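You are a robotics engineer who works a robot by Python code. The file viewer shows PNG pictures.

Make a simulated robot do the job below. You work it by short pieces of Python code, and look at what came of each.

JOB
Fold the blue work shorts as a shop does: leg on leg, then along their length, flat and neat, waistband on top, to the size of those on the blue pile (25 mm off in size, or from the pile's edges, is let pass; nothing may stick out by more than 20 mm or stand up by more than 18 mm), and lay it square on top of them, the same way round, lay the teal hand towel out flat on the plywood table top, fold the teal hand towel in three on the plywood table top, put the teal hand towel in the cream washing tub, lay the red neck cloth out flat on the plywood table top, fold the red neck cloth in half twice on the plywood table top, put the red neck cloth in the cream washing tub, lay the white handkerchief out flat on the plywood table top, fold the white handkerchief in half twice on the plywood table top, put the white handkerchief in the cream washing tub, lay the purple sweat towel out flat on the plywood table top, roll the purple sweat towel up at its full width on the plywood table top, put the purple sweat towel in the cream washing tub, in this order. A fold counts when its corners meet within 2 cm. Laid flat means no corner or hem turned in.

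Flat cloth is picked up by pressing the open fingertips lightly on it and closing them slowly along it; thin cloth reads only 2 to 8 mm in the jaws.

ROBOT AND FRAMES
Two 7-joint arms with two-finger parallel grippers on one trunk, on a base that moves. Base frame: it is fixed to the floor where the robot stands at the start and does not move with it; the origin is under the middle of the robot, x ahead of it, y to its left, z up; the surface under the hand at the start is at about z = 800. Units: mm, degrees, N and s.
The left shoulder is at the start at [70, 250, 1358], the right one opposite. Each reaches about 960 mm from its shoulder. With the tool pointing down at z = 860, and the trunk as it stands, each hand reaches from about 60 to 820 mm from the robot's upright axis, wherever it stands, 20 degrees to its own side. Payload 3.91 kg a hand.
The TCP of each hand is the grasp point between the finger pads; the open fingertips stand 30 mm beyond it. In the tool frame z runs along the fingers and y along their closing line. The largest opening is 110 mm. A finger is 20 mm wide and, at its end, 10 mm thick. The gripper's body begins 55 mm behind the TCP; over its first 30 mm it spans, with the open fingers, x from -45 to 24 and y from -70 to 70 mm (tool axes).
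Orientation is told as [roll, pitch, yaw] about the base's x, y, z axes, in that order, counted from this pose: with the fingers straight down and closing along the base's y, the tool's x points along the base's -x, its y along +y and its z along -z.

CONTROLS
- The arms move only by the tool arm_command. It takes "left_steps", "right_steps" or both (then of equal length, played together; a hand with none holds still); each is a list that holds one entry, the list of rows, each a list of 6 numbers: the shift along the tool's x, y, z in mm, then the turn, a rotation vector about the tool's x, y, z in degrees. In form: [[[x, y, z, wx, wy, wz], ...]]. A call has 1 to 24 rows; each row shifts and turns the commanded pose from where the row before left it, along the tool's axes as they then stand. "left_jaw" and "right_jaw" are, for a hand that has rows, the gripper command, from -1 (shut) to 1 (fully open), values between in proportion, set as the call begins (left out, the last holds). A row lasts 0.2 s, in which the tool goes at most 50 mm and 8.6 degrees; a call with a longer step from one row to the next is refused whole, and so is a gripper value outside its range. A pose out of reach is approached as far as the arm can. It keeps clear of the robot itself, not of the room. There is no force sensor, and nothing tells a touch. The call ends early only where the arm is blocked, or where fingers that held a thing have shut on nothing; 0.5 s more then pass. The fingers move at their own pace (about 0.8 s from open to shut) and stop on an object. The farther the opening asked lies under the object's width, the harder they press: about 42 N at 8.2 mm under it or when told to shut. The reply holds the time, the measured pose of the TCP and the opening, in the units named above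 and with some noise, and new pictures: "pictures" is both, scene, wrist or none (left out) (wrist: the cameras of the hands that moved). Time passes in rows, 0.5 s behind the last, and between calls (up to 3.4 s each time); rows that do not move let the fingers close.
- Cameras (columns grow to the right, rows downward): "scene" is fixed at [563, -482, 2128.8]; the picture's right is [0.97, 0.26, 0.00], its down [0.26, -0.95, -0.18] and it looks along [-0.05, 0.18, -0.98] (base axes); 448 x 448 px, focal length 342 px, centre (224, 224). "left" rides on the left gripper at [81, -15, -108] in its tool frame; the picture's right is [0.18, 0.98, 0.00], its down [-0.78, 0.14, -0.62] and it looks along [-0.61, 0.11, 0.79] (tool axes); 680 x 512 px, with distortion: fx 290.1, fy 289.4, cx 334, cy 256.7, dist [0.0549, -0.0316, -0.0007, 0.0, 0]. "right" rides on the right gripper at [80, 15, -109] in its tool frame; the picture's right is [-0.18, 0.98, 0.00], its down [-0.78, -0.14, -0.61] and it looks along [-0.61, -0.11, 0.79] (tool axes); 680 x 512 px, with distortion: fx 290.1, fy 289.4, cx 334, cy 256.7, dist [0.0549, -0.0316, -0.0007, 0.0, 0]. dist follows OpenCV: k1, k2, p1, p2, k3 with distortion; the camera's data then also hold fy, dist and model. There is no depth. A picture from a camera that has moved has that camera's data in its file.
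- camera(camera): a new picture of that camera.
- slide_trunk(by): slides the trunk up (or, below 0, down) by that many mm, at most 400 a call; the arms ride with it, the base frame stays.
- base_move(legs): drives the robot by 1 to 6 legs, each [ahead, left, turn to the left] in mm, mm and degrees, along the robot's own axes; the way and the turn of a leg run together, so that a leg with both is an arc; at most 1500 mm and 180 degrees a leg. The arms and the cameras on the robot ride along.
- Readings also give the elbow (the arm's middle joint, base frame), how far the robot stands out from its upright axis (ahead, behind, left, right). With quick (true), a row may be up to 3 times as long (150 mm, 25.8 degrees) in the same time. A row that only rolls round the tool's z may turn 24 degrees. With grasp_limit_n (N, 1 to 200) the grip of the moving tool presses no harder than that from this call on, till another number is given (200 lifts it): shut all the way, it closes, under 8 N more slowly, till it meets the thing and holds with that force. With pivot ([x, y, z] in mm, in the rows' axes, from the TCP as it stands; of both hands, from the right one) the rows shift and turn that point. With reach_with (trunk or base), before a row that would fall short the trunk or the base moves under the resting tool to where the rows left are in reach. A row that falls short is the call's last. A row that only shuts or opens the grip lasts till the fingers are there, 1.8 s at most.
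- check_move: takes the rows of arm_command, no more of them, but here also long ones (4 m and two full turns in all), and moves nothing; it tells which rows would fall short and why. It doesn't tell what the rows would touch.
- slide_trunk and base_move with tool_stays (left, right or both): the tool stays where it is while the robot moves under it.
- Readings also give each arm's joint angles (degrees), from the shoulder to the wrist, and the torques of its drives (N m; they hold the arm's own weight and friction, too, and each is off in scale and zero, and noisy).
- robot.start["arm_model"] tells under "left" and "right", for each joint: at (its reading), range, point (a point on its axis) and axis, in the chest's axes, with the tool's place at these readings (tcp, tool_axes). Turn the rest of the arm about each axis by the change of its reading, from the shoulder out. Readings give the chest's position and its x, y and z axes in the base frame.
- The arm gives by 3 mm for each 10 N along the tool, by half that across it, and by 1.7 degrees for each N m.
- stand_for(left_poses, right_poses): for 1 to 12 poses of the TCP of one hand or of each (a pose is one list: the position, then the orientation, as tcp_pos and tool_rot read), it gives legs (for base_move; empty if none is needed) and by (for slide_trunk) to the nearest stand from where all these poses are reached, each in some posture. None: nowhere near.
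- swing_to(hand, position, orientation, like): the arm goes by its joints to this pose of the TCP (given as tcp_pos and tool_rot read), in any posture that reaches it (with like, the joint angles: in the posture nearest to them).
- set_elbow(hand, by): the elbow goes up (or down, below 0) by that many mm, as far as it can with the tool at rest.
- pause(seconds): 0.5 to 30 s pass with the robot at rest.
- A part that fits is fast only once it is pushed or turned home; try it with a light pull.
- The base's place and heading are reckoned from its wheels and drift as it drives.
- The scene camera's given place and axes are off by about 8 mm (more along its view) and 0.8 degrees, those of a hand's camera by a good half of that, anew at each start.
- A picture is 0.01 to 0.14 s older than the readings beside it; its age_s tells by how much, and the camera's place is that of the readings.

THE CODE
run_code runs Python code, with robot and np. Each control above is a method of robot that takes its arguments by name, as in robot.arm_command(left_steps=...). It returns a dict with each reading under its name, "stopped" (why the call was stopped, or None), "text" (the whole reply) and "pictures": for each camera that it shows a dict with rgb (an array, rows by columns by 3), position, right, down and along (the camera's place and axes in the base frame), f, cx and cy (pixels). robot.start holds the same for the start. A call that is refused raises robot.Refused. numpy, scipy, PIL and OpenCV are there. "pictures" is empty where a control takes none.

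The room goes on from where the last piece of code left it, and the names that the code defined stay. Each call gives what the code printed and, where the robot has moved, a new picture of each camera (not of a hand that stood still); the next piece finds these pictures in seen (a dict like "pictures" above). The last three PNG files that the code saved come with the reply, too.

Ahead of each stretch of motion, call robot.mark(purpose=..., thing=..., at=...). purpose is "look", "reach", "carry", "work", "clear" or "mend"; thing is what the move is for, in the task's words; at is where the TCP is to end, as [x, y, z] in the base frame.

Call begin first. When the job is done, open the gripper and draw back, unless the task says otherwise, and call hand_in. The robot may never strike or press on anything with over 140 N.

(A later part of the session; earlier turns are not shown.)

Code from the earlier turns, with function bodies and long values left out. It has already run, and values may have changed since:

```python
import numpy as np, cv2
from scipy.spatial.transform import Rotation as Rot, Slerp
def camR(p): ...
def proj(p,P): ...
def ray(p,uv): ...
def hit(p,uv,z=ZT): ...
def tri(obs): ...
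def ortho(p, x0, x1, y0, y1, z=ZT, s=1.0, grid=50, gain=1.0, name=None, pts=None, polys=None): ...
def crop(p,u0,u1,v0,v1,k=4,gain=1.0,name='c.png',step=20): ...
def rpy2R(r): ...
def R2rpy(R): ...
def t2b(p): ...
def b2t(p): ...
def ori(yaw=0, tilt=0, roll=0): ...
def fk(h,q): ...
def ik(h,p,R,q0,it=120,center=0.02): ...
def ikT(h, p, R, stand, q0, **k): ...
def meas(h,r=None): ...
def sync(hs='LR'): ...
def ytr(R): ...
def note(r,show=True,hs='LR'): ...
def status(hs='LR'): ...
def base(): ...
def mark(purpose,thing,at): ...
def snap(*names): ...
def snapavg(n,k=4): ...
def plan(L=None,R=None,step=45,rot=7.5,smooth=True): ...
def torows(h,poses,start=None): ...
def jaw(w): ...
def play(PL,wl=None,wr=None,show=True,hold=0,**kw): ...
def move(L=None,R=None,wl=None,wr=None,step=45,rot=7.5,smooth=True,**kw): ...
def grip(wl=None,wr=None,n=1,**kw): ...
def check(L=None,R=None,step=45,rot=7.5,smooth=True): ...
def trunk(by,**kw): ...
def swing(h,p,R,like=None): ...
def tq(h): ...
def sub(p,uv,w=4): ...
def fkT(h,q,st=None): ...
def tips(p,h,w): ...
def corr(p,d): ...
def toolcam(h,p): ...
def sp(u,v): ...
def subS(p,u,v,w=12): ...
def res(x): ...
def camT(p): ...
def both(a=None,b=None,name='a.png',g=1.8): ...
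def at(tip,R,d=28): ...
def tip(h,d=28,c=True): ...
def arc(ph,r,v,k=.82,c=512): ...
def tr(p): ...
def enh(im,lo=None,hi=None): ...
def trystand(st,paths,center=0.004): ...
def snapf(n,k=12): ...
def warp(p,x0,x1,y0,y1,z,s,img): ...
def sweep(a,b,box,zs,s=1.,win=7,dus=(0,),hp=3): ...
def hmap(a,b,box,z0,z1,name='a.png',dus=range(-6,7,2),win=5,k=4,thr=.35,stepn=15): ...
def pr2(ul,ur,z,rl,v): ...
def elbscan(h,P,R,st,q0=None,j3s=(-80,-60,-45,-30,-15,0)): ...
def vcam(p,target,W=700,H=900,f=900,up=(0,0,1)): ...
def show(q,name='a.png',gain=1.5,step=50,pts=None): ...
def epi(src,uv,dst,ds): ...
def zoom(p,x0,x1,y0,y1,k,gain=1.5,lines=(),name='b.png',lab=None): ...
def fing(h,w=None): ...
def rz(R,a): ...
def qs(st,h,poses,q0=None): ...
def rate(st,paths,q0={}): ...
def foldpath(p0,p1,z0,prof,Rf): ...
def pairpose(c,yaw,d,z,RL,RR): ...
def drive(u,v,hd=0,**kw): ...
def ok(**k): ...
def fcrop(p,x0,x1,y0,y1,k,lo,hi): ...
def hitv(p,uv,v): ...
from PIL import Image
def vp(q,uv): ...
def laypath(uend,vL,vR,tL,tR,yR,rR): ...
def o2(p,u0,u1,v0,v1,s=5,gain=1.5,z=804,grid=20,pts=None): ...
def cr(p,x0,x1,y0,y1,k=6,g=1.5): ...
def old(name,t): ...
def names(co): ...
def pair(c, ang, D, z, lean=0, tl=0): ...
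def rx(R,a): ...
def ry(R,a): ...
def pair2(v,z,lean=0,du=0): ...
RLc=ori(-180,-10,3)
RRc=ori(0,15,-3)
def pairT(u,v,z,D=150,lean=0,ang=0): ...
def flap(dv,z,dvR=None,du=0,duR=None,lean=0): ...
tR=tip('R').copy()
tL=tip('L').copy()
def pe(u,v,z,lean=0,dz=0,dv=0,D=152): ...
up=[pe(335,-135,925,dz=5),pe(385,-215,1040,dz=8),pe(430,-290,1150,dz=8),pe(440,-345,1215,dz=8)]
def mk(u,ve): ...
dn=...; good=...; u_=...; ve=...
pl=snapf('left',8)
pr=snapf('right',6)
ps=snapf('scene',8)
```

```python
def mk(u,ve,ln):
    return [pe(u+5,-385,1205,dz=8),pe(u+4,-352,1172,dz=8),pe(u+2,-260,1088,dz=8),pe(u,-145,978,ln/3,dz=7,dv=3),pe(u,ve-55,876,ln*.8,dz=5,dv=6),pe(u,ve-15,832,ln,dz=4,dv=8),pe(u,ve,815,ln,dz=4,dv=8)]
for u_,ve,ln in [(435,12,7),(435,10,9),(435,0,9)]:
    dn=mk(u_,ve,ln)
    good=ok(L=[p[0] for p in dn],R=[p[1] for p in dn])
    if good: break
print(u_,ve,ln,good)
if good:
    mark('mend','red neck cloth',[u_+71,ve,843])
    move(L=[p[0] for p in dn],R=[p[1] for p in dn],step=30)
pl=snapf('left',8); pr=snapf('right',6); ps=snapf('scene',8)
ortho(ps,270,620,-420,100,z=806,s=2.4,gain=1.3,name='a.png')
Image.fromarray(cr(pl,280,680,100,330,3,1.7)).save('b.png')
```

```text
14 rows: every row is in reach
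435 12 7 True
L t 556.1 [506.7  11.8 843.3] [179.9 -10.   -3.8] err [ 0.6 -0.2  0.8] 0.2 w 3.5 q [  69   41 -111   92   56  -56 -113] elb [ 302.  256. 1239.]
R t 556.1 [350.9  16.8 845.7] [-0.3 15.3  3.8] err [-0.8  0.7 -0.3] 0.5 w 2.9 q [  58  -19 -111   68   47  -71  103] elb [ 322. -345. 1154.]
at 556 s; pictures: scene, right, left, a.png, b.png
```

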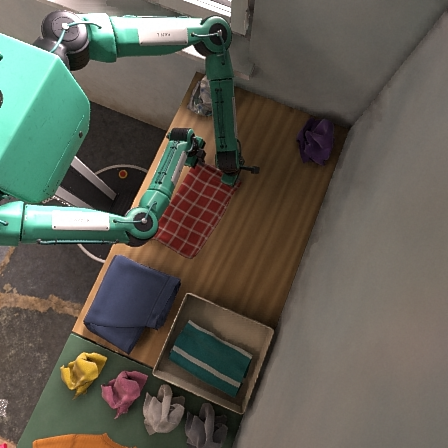

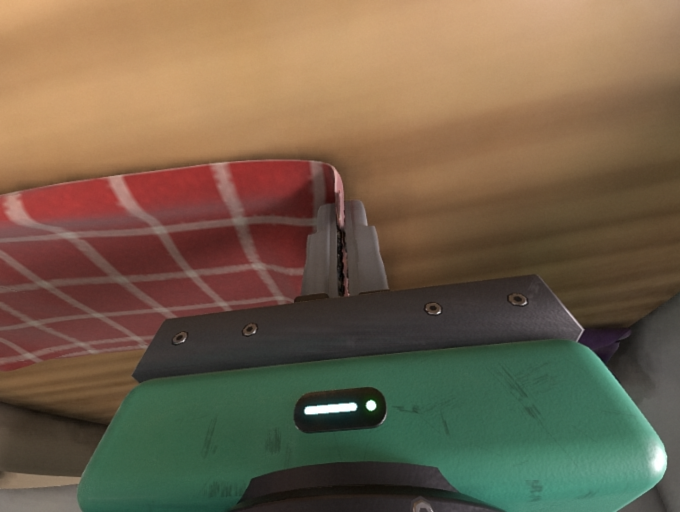

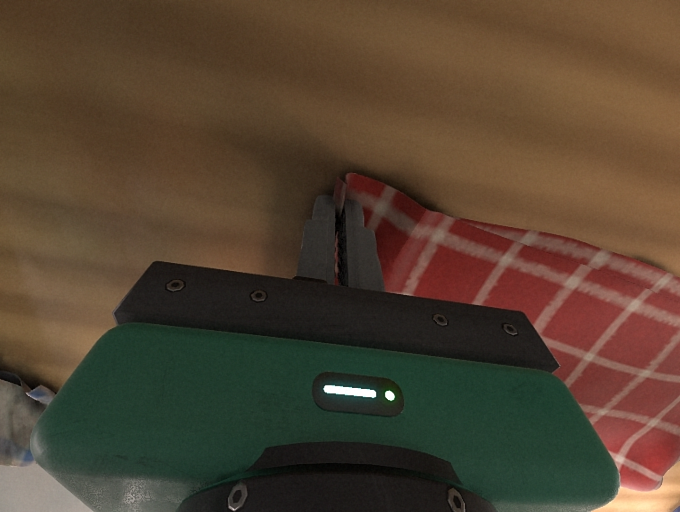

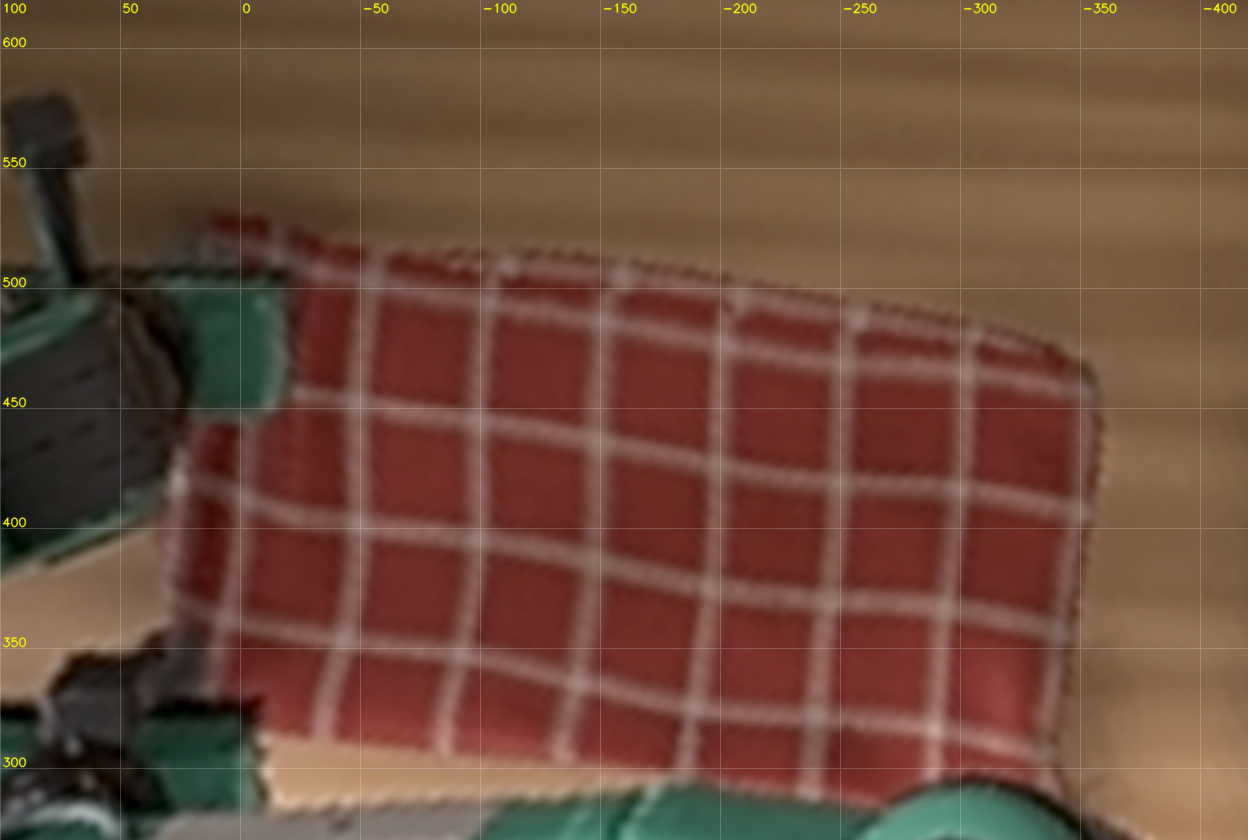

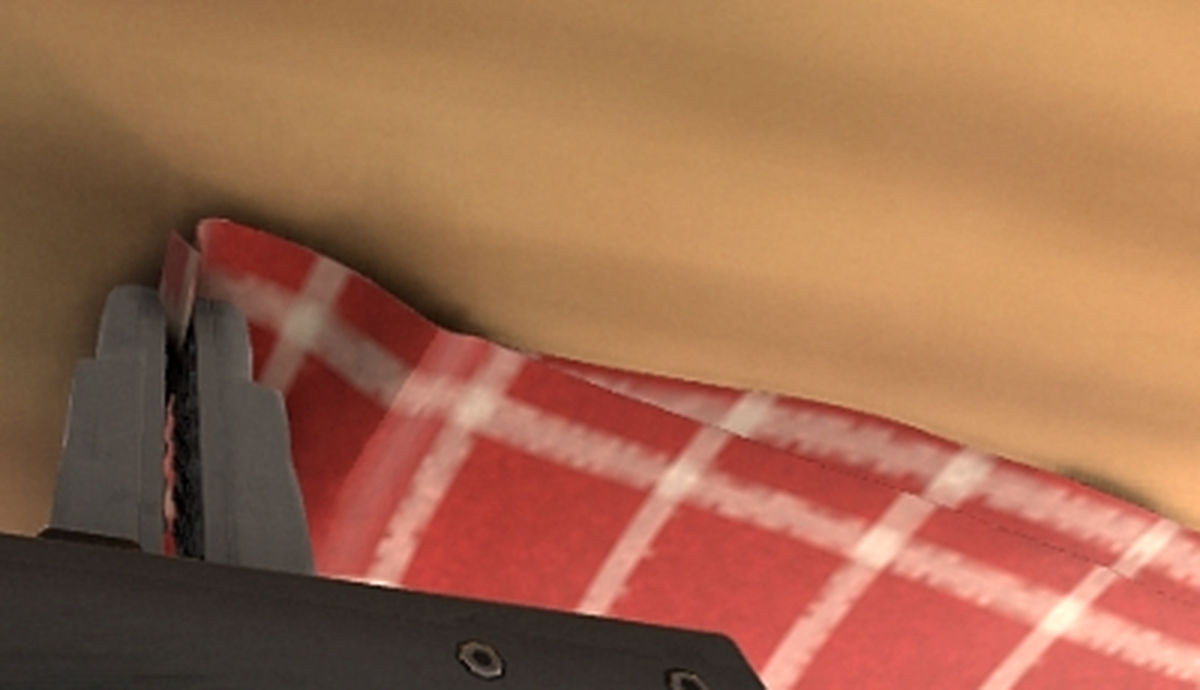

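```python
a_=pe(435,12,812,7,dz=4,dv=8)
play({'L':[a_[0]]*2,'R':[a_[1]]*2},wl=44,wr=44)
pl=snapf('left',8); pr=snapf('right',6)
Image.fromarray(np.hstack([cr(pl,270,450,130,280,4,1.7),cr(pr,260,440,130,280,4,1.2)])).save('a.png')
```

```text
L t 557.6 [506.5  12.1 840.5] [179.9  -9.9  -3.7] err [0.3 0.  1. ] 0.3 w 43.5 q [  69   41 -111   92   56  -56 -113] elb [ 302.  256. 1237.]
R t 557.6 [351.6  16.  842.5] [-0.4 15.   4.1] err [-0.1 -0.1 -0.5] 0.4 w 44.5 q [  58  -19 -110   68   47  -70  103] elb [ 321. -347. 1152.]
at 558 s; pictures: scene, right, left, a.png
```

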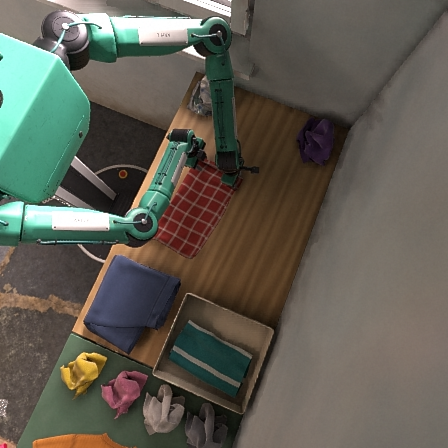

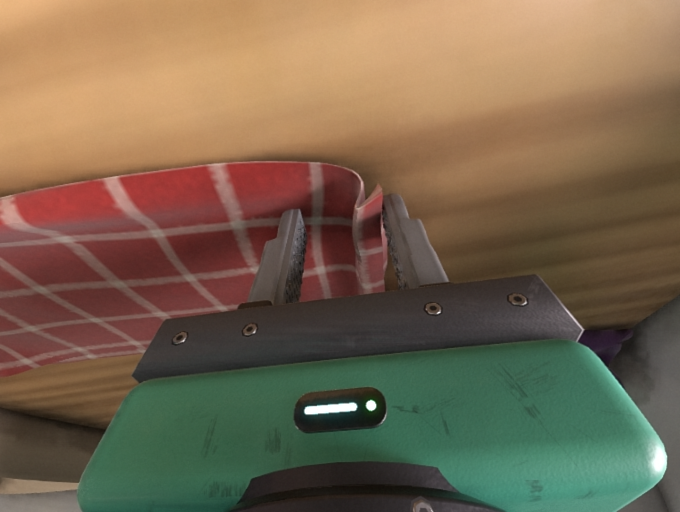

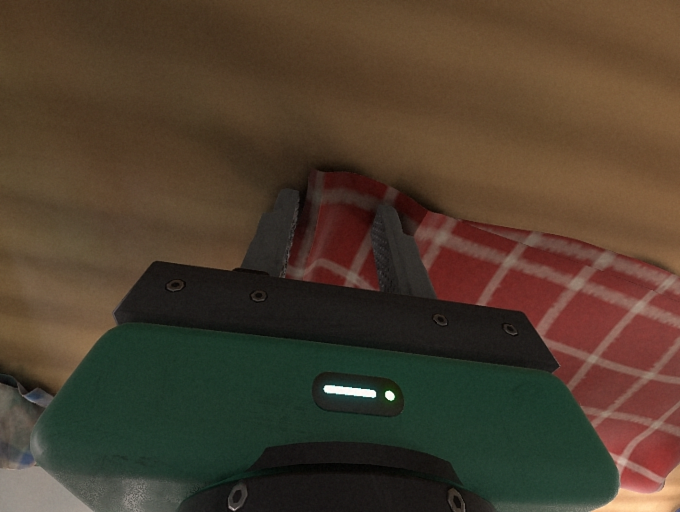

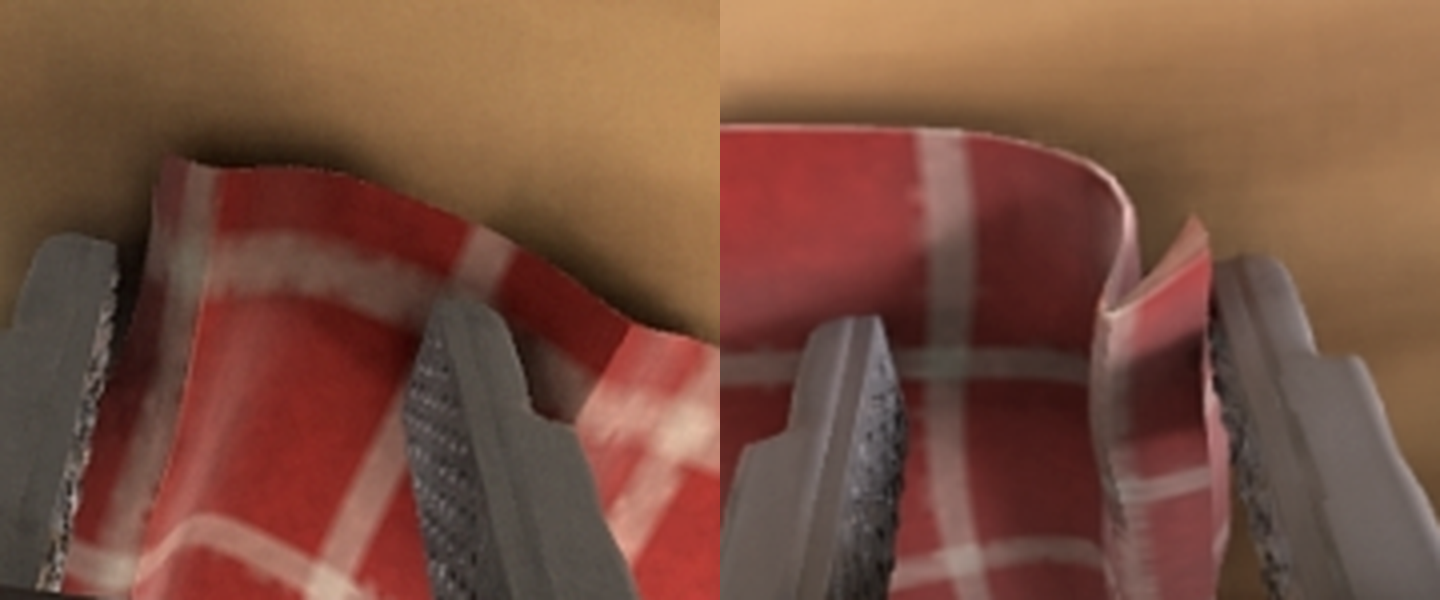

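```python
RLp=ori(-188,-15,0); RRp=ori(40,0,0)
Ls=[at([512,14,850],rx(RLc,7)),at([520,-70,865],ori(-184,-12,0)),at([522,-160,845],RLp)]
Rs=[at([360,16,855],rx(RRc,7)),at([375,-170,880],ori(20,8,0)),at([440,-312,850],RRp)]
if ok(L=Ls,R=Rs):
    mark('mend','red neck cloth',[515,-160,872])
    move(L=Ls[:1],R=Rs[:1],step=30)
    move(L=Ls[1:],R=Rs[1:],wl=0,wr=0,step=40,rot=8.3,grasp_limit_n=200)
pl=snapf('left',8); pr=snapf('right',8); ps=snapf('scene',8)
Image.fromarray(o2(pl,430,560,-380,70,s=3.3,gain=1.7,z=805.5)).save('b.png')
Image.fromarray(o2(pr,260,500,-400,-200,s=4,gain=1.3,z=805)).save('c.png')
ortho(ps,250,600,-420,100,z=806,s=2.4,gain=1.3,name='a.png')
```

```text
9 rows: every row is in reach
L t 558.5 [507.7  12.4 878.7] [179.9  -9.9  -3.7] err [0.6 0.3 1.2] 0.3 w 43.5 q [  72   43 -110   96   58  -59 -113] elb [ 300.  267. 1256.]
R t 558.5 [353.1  13.9 881.7] [-0.4 15.   4.2] err [ 0.4 -0.2 -0.3] 0.4 w 44.5 q [  61  -18 -108   74   49  -74  104] elb [ 337. -355. 1171.]
L t 561.2 [ 515.4 -160.4  873.5] [171.9 -15.    0.2] err [ 0.6 -1.4  1.5] 0.2 w 0.0 q [  69   26 -108   92   52  -60 -106] elb [ 355.  163. 1222.]
R t 561.2 [ 439.1 -313.   877.9] [39.8  0.3 -0.2] err [-0.9 -1.  -0.1] 0.4 w 0.0 q [  75   22 -116   97   70  -61   43] elb [ 372. -630. 1253.]
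at 561 s; pictures: scene, right, left, b.png, c.png, a.png
```

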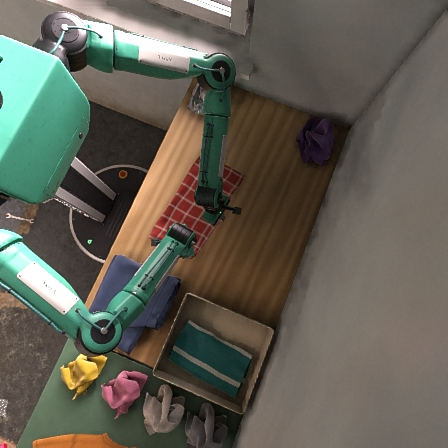

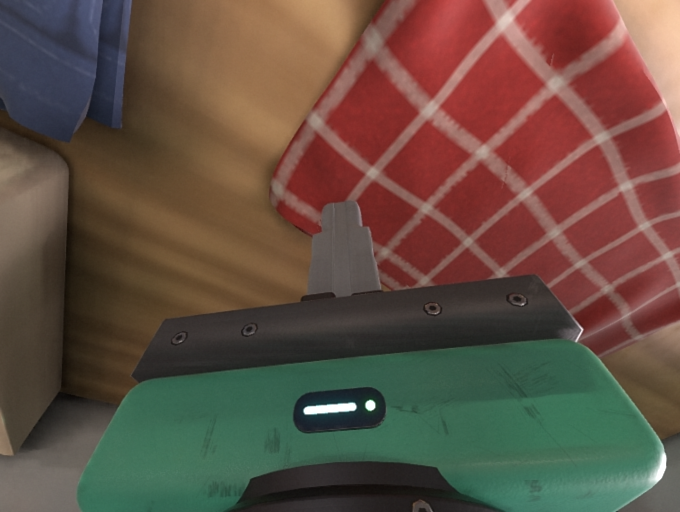

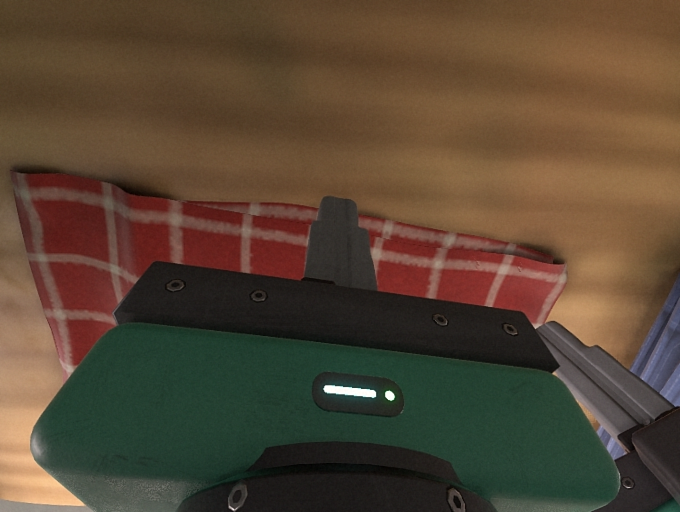

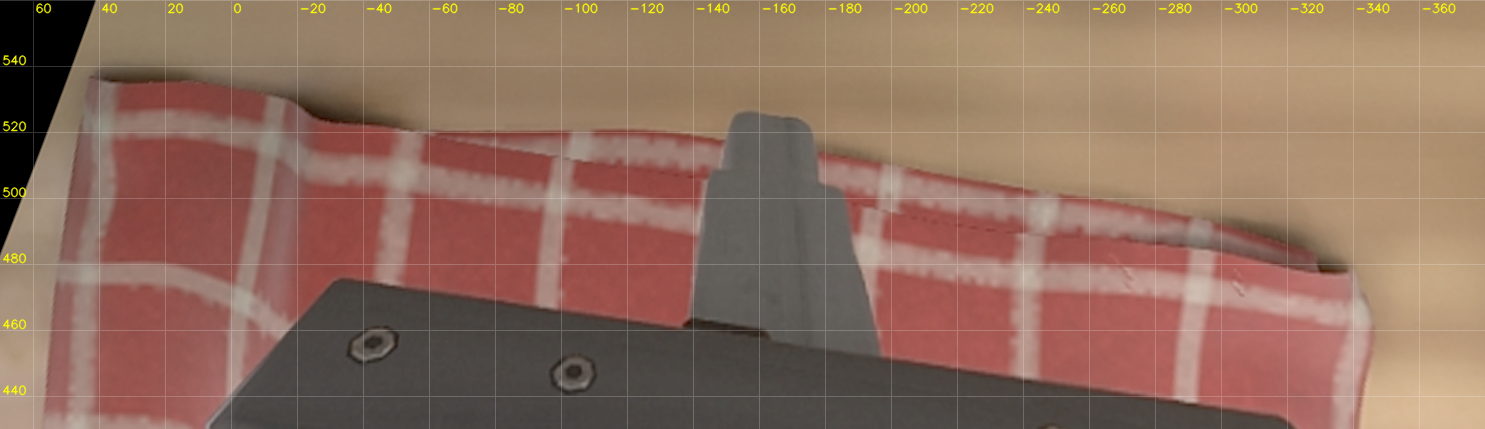

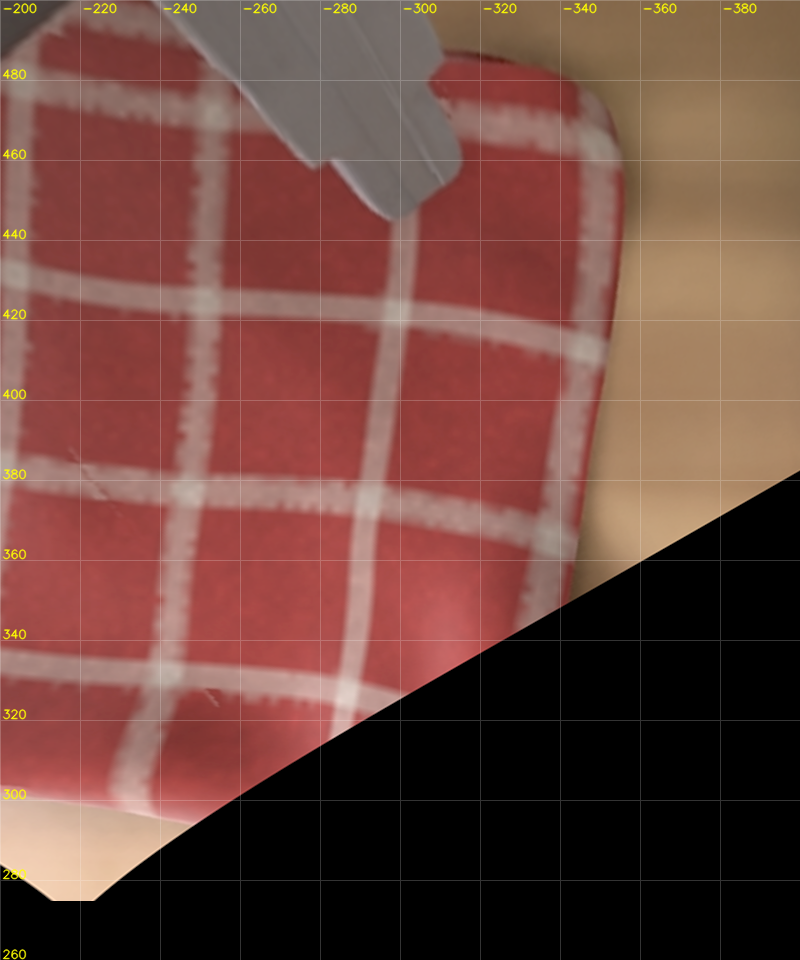

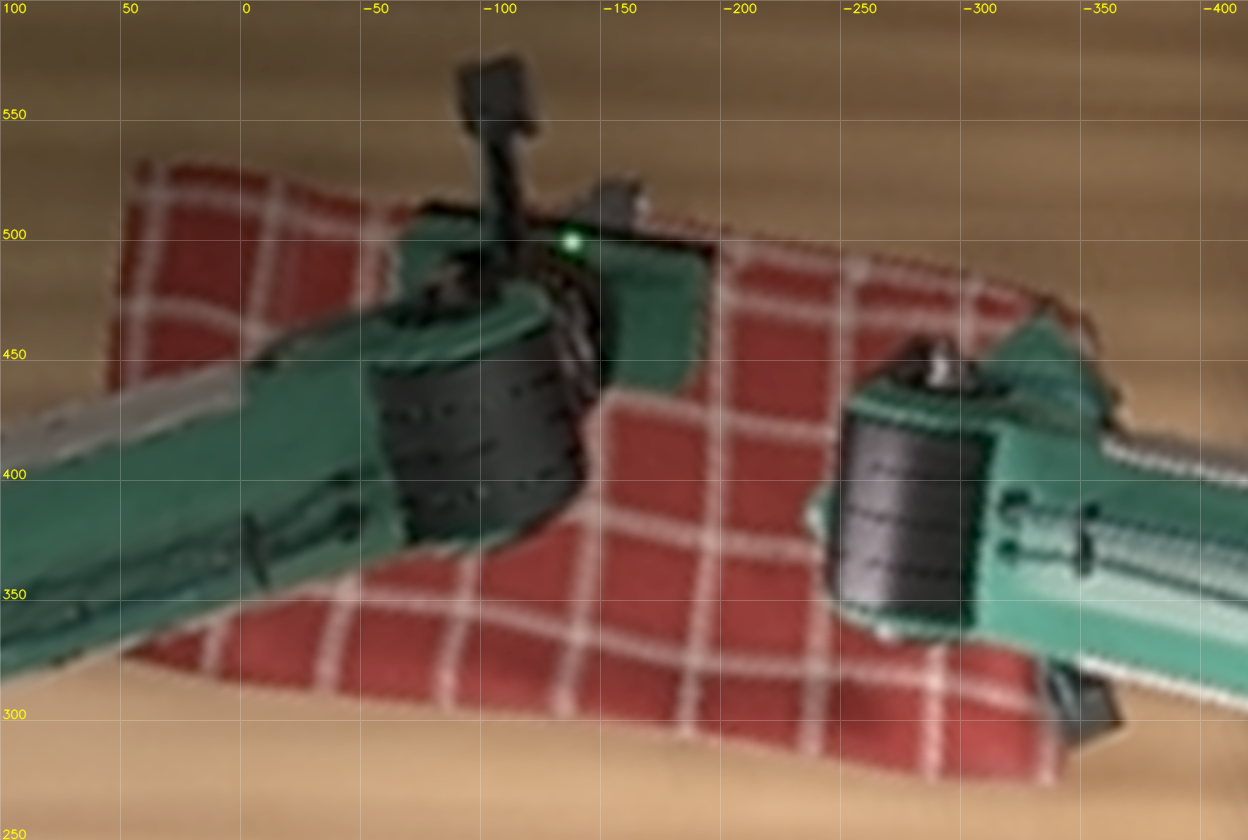

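```python
print(hit(pl,(63,372),812))
RLf=ori(-188,0,0); RRf=ori(-8,8,0)
pL=np.array([489,-147.]); pR=np.array([326,-133.5])
Ls=[at([500,-150,850],ori(-188,-6,0)),at([*pL,840],RLf)]
Rs=[at([360,-260,868],ori(20,4,0)),at([318,-170,865],ori(0,8,0)),at([*pR,845],RRf)]
if ok(L=Ls,R=Rs):
    mark('reach','red neck cloth',[*pL,832])
    move(L=Ls,R=Rs,wl=50,wr=50,step=40,rot=8.3)
pl=snapf('left',8); pr=snapf('right',8); ps=snapf('scene',8)
Image.fromarray(np.vstack([o2(pl,440,550,-370,80,s=3.3,gain=1.7,z=805.5,pts=[[*pL,805]]),o2(pr,260,390,-370,80,s=3.3,gain=1.2,z=806,pts=[[*pR,805]])])).save('b.png')
ortho(ps,250,600,-420,100,z=806,s=2.4,gain=1.3,name='a.png')
```

```text
[378.3  54.8 812. ]
Traceback (most recent call last):
  File "code237", line 6, in <module>
    if ok(L=Ls,R=Rs):
       ~~^^^^^^^^^^^
  File "code150", line 2, in ok
    r=check(**k);return 'every row is in reach' in r['text']
AssertionError
at 561 s; pictures: none, as the robot has not moved
```

```python
Ls=[at([510,-155,850],ori(-188,-10,0)),at([498,-150,850],ori(-188,-4,0)),at([*pL,840],RLf)]
if ok(L=Ls,R=Rs):
    mark('reach','red neck cloth',[*pL,832])
    move(L=Ls,R=Rs,wl=50,wr=50,step=40,rot=8.3)
pl=snapf('left',8); pr=snapf('right',8); ps=snapf('scene',8)
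Image.fromarray(np.vstack([o2(pl,440,550,-370,80,s=3.3,gain=1.7,z=805.5,pts=[[*pL,805]]),o2(pr,260,390,-370,80,s=3.3,gain=1.2,z=806,pts=[[*pR,805]])])).save('b.png')
ortho(ps,250,600,-420,100,z=806,s=2.4,gain=1.3,name='a.png')
```

```text
7 rows: every row is in reach
L t 563.7 [ 490.5 -146.8  868.1] [172.   -0.1   0.3] err [1.5 0.2 0.1] 0.3 w 49.6 q [  70   25 -107   88   70  -65 -118] elb [ 356.  160. 1223.]
R t 563.7 [ 322.  -132.7  872.3] [-8.   8.4  0. ] err [-0.2  0.2 -0.4] 0.4 w 49.9 q [  61    1 -109   96   50  -80  114] elb [ 359. -480. 1160.]
at 564 s; pictures: scene, right, left, b.png, a.png
```

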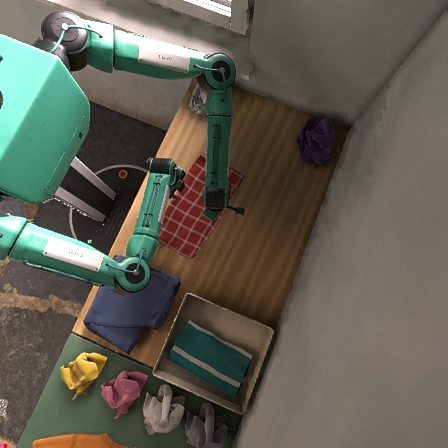

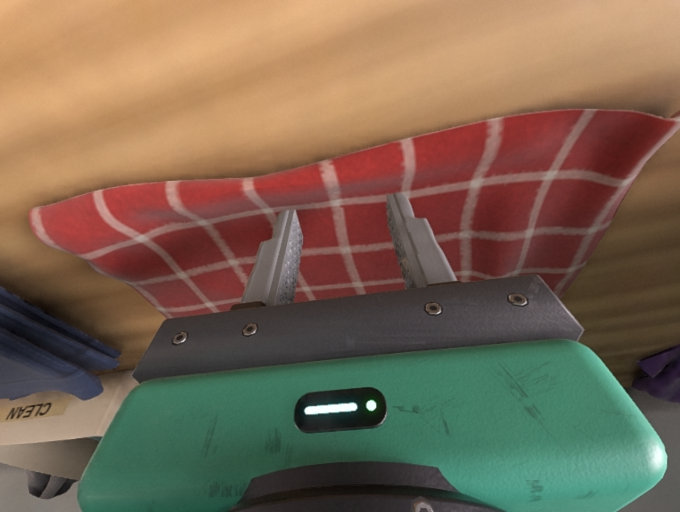

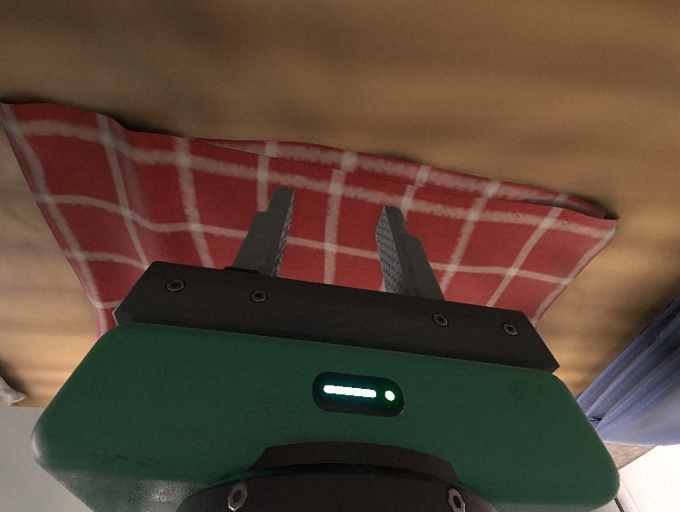

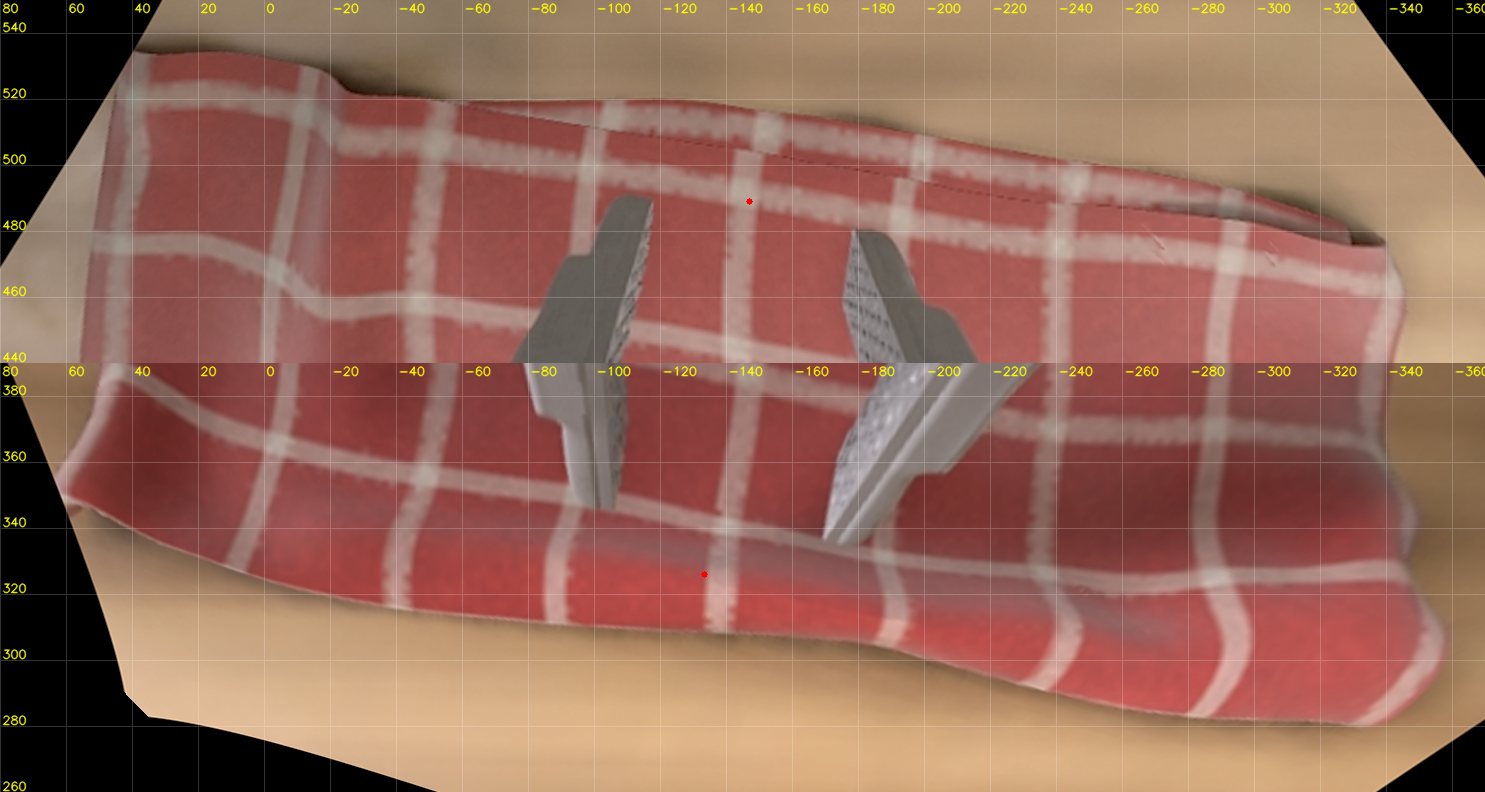

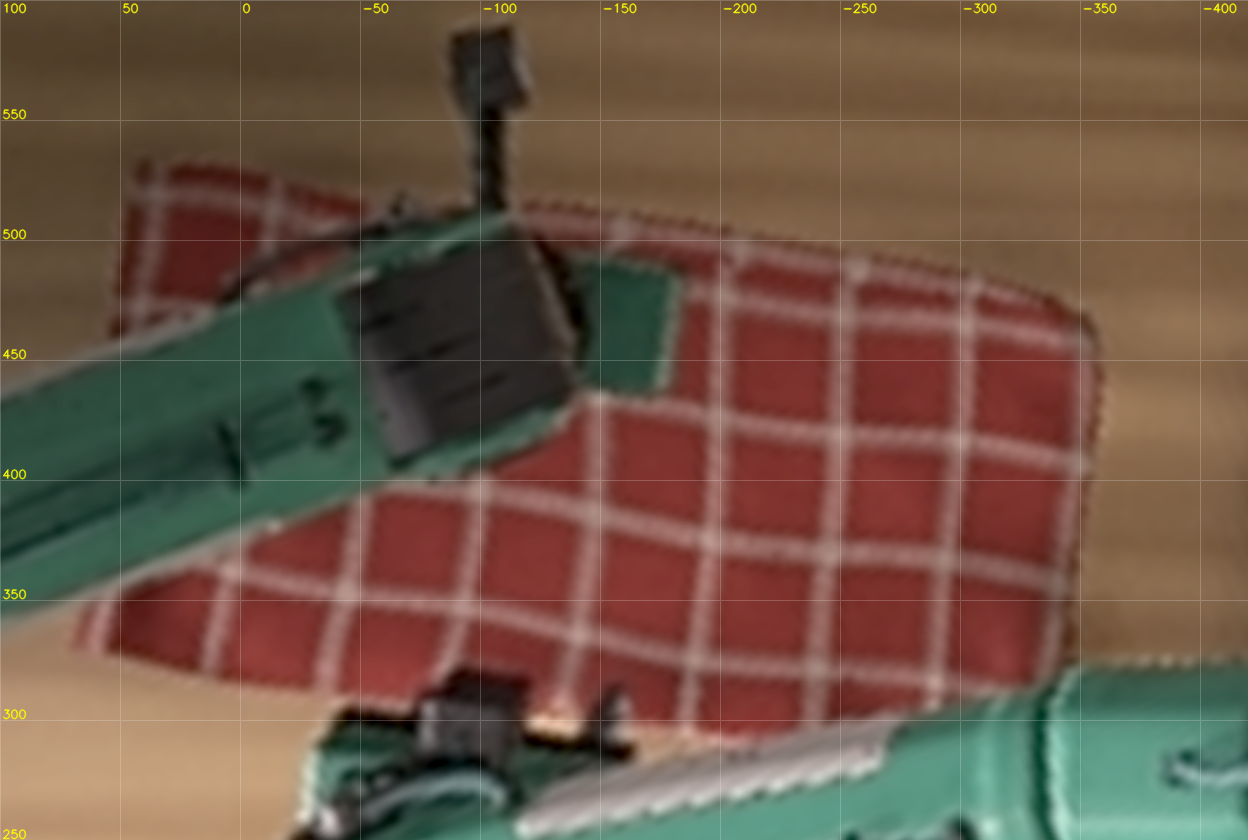

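```python
pR=np.array([325,-133.5])
move(L=[at([*pL,814],RLf),at([*pL,802.5],RLf)],R=[at([*pR,815],RRf),at([*pR,802],RRf)],step=25)
grip(wl=0,wr=0,grasp_limit_n=30)
pl=snapf('left',6); pr=snapf('right',6)
Image.fromarray(np.vstack([o2(pl,450,540,-260,-40,s=6,gain=1.6,grid=10,z=806),o2(pr,280,370,-260,-40,s=6,gain=1.2,grid=10,z=805)])).save('a.png')
```

```text
L t 564.5 [ 489.7 -147.3  834.5] [172.1  -0.2   0. ] err [ 0.7 -0.3  4. ] 0.2 w 49.6 q [  67   23 -109   84   69  -62 -118] elb [ 356.  148. 1208.]
R t 564.5 [ 320.9 -132.4  832.9] [-7.9  8.6 -0.1] err [-0.2  0.5  3.2] 0.6 w 49.9 q [  58    0 -111   91   48  -76  112] elb [ 347. -475. 1141.]
L t 567.0 [ 489.7 -148.1  834.7] [171.9  -0.4   0. ] err [ 0.7 -1.1  4.2] 0.4 w 2.2 q [  67   23 -109   84   69  -62 -118] elb [ 356.  148. 1207.]
R t 567.0 [ 321.6 -132.6  833. ] [-8.2  8.4  0.1] err [0.4 0.4 3.3] 0.5 w 1.9 q [  58    0 -110   91   48  -76  112] elb [ 347. -477. 1140.]
at 567 s; pictures: scene, right, left, a.png
```

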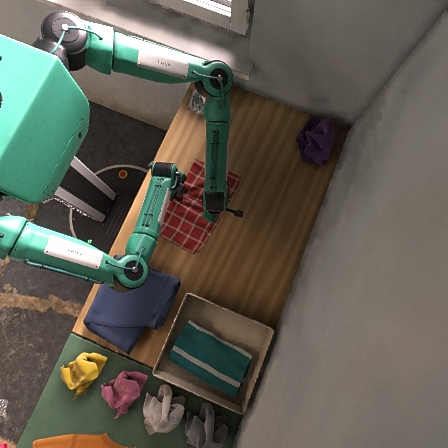

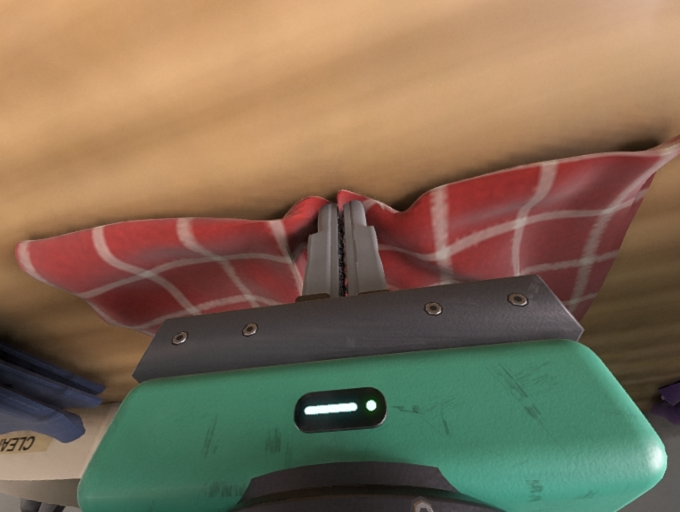

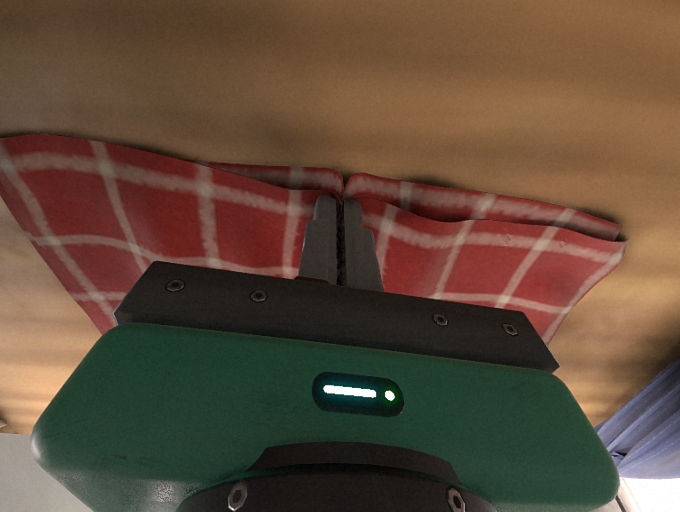

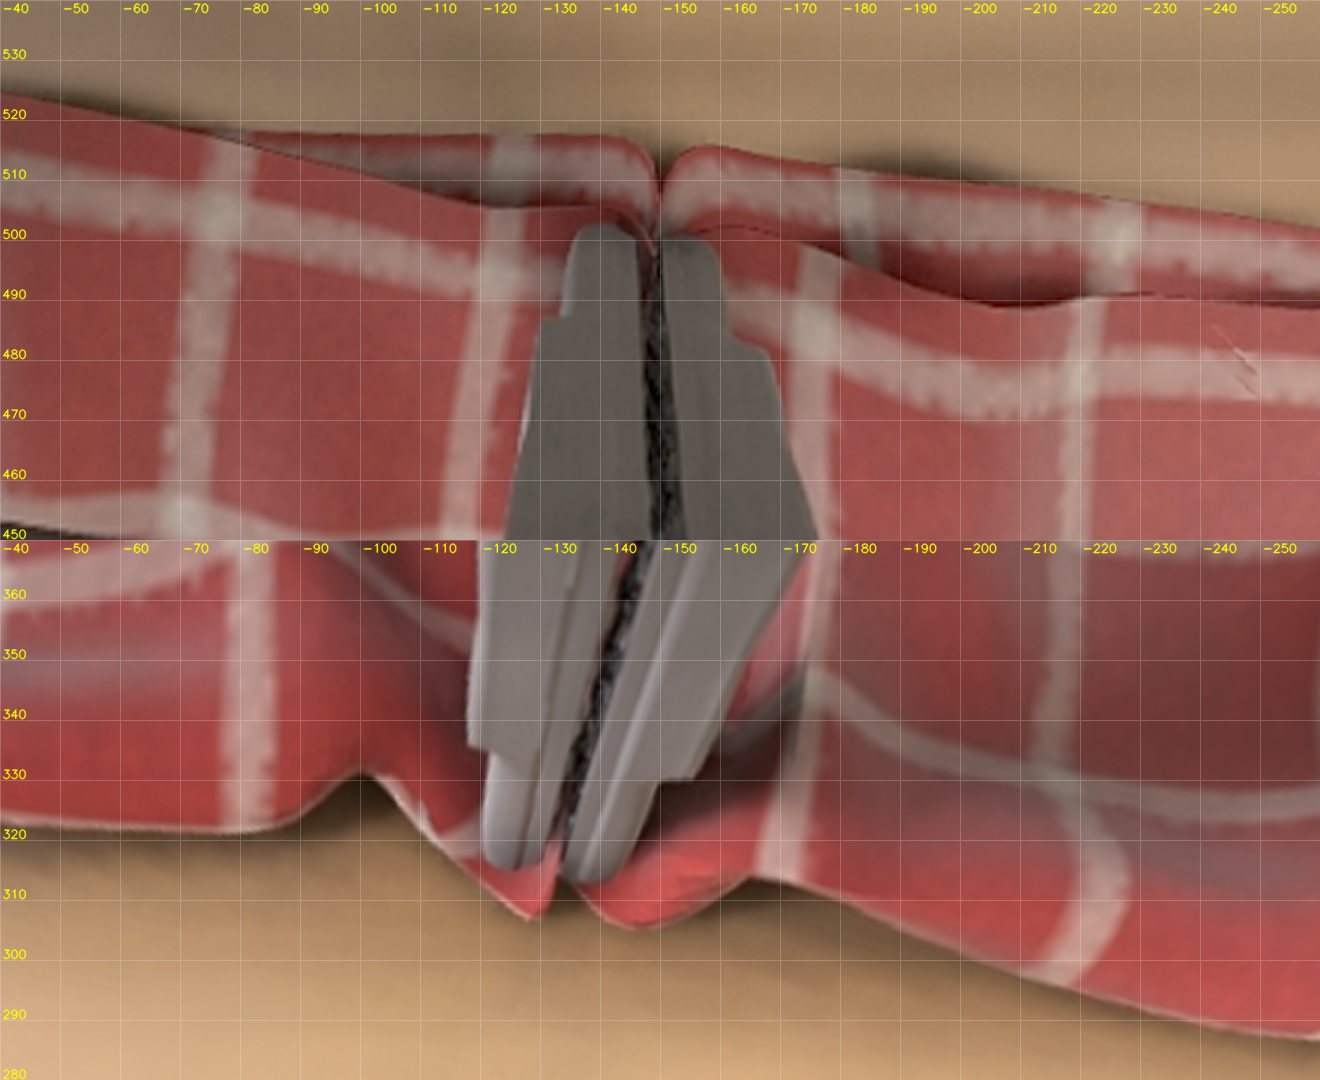

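```python
c0=(pL+pR)/2; D2=np.linalg.norm(pL-pR)+2; a0=np.degrees(np.arctan2(*(pL-pR)[::-1]))
print(c0,D2,a0)
def pair3(c,z,lean=0,ang=0.):
    e=np.array([np.cos(np.radians(ang)),np.sin(np.radians(ang))]); c=np.array(c,float); da=ang-a0
    return at([*(c+e*D2/2),z+1.5],rx(rz(RLf,da),lean)),at([*(c-e*D2/2),z],rx(rz(RRf,da),lean))
up=[pair3(c0+[0,3],832,0,a0),pair3([412,-70],920,0,a0/2),pair3([418,15],1012)]
dn=[pair3([418,-10],1006,15),pair3([418,-55],975,28),pair3([418,-120],915,35),pair3([418,-195],850,38),pair3([418,-235],827,40),pair3([418,-255],820,40)]
if ok(L=[p[0] for p in up+dn],R=[p[1] for p in up+dn]):
    mark('work','red neck cloth',[500,15,1040])
    move(L=[p[0] for p in up],R=[p[1] for p in up],step=28)
    pl=snapf('left',1); pr=snapf('right',1)
    Image.fromarray(np.hstack([cr(pl,200,480,20,280,2,1.6),cr(pr,200,480,20,280,2,1.2)])).save('b.png')
```

```text
[ 407.  -140.2] 166.55470215098686 -4.705810996750691
16 rows: every row is in reach
L t 569.5 [ 501.4   16.1 1041. ] [167.5   0.4   0.3] err [ 0.1  1.1 -0.5] 0.5 w 2.2 q [  85   50 -102  105   83  -75 -136] elb [ 284.  300. 1331.]
R t 569.5 [ 330.1   17.5 1039.7] [-12.5   8.3   0.4] err [-0.7  2.  -0. ] 0.4 w 1.9 q [ 70 -19 -94  84  63 -94 115] elb [ 361. -347. 1231.]
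at 570 s; pictures: scene, right, left, b.png
```

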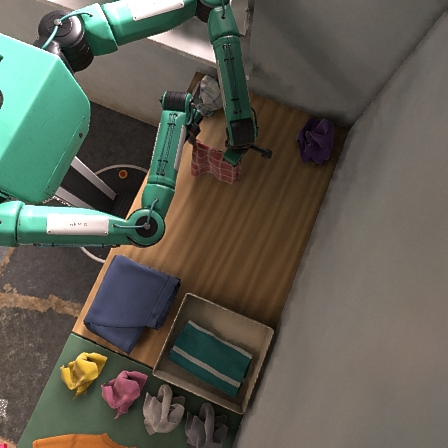

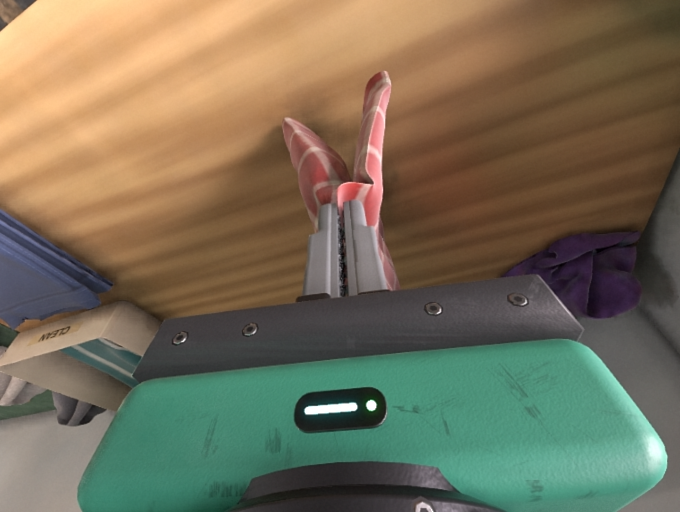

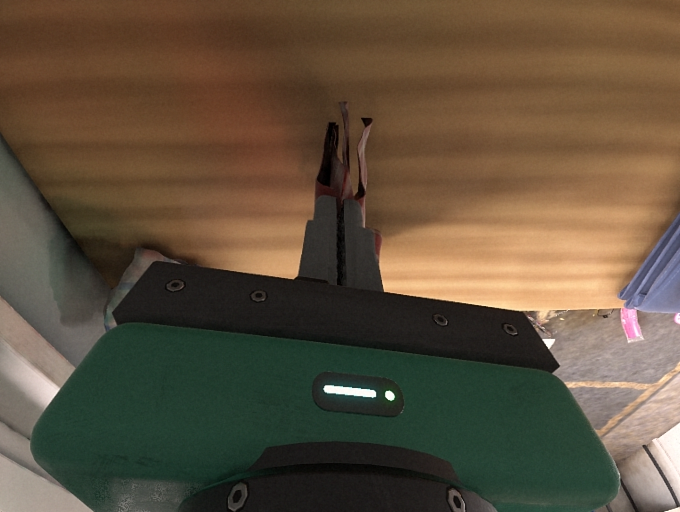

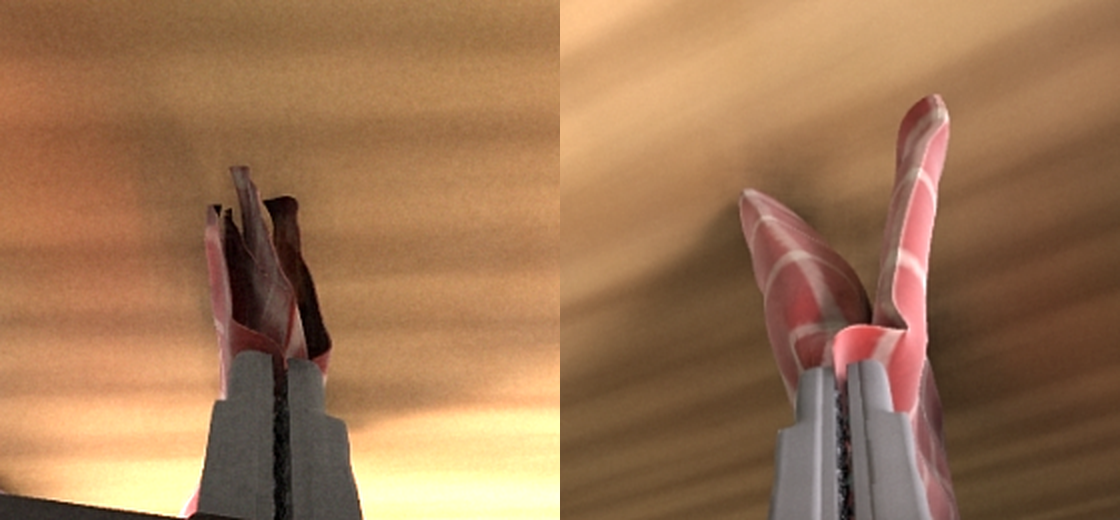

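```python
def wz(R,a): return Rot.from_euler('z',a,degrees=True).as_matrix()@R
def pair3(c,z,lean=0,ang=0.):
    e=np.array([np.cos(np.radians(ang)),np.sin(np.radians(ang))]); c=np.array(c,float); da=ang+6
    ax=Rot.from_rotvec(np.array([*e,0])*np.radians(lean)).as_matrix()
    return at([*(c+e*D2/2),z+1.5],ax@wz(RLf,da)),at([*(c-e*D2/2),z],ax@wz(RRf,da))
dn=[pair3([418,-10],1006,15),pair3([418,-55],975,28),pair3([418,-120],915,35),pair3([418,-195],850,38),pair3([418,-235],827,40),pair3([418,-255],820,40)]
if ok(L=[p[0] for p in dn],R=[p[1] for p in dn]):
    mark('work','red neck cloth',[501,-272,843])
    move(L=[p[0] for p in dn],R=[p[1] for p in dn],step=26)
ps=snapf('scene',8); pl=snapf('left',6); pr=snapf('right',4)
Image.fromarray(np.hstack([cr(pl,130,410,40,300,3,1.8),cr(pr,280,560,20,280,3,1.2)])).save('b.png')
ortho(ps,250,600,-380,50,z=808,s=2.6,gain=1.3,name='a.png')
```

```text
10 rows: every row is in reach
L t 575.5 [ 501.9 -275.3  843.5] [177.5   1.7 -40.2] err [ 0.7 -2.3  0.6] 0.3 w 2.2 q [  64  -15 -117   43   70  -96 -112] elb [ 351. -115. 1183.]
R t 575.5 [ 330.7 -274.4  840.9] [-2.8  6.7 39.9] err [-0.1 -1.7 -0.4] 0.5 w 1.9 q [  49   38 -104  109   32  -28   97] elb [ 254. -726. 1141.]
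at 576 s; pictures: scene, right, left, b.png, a.png
```

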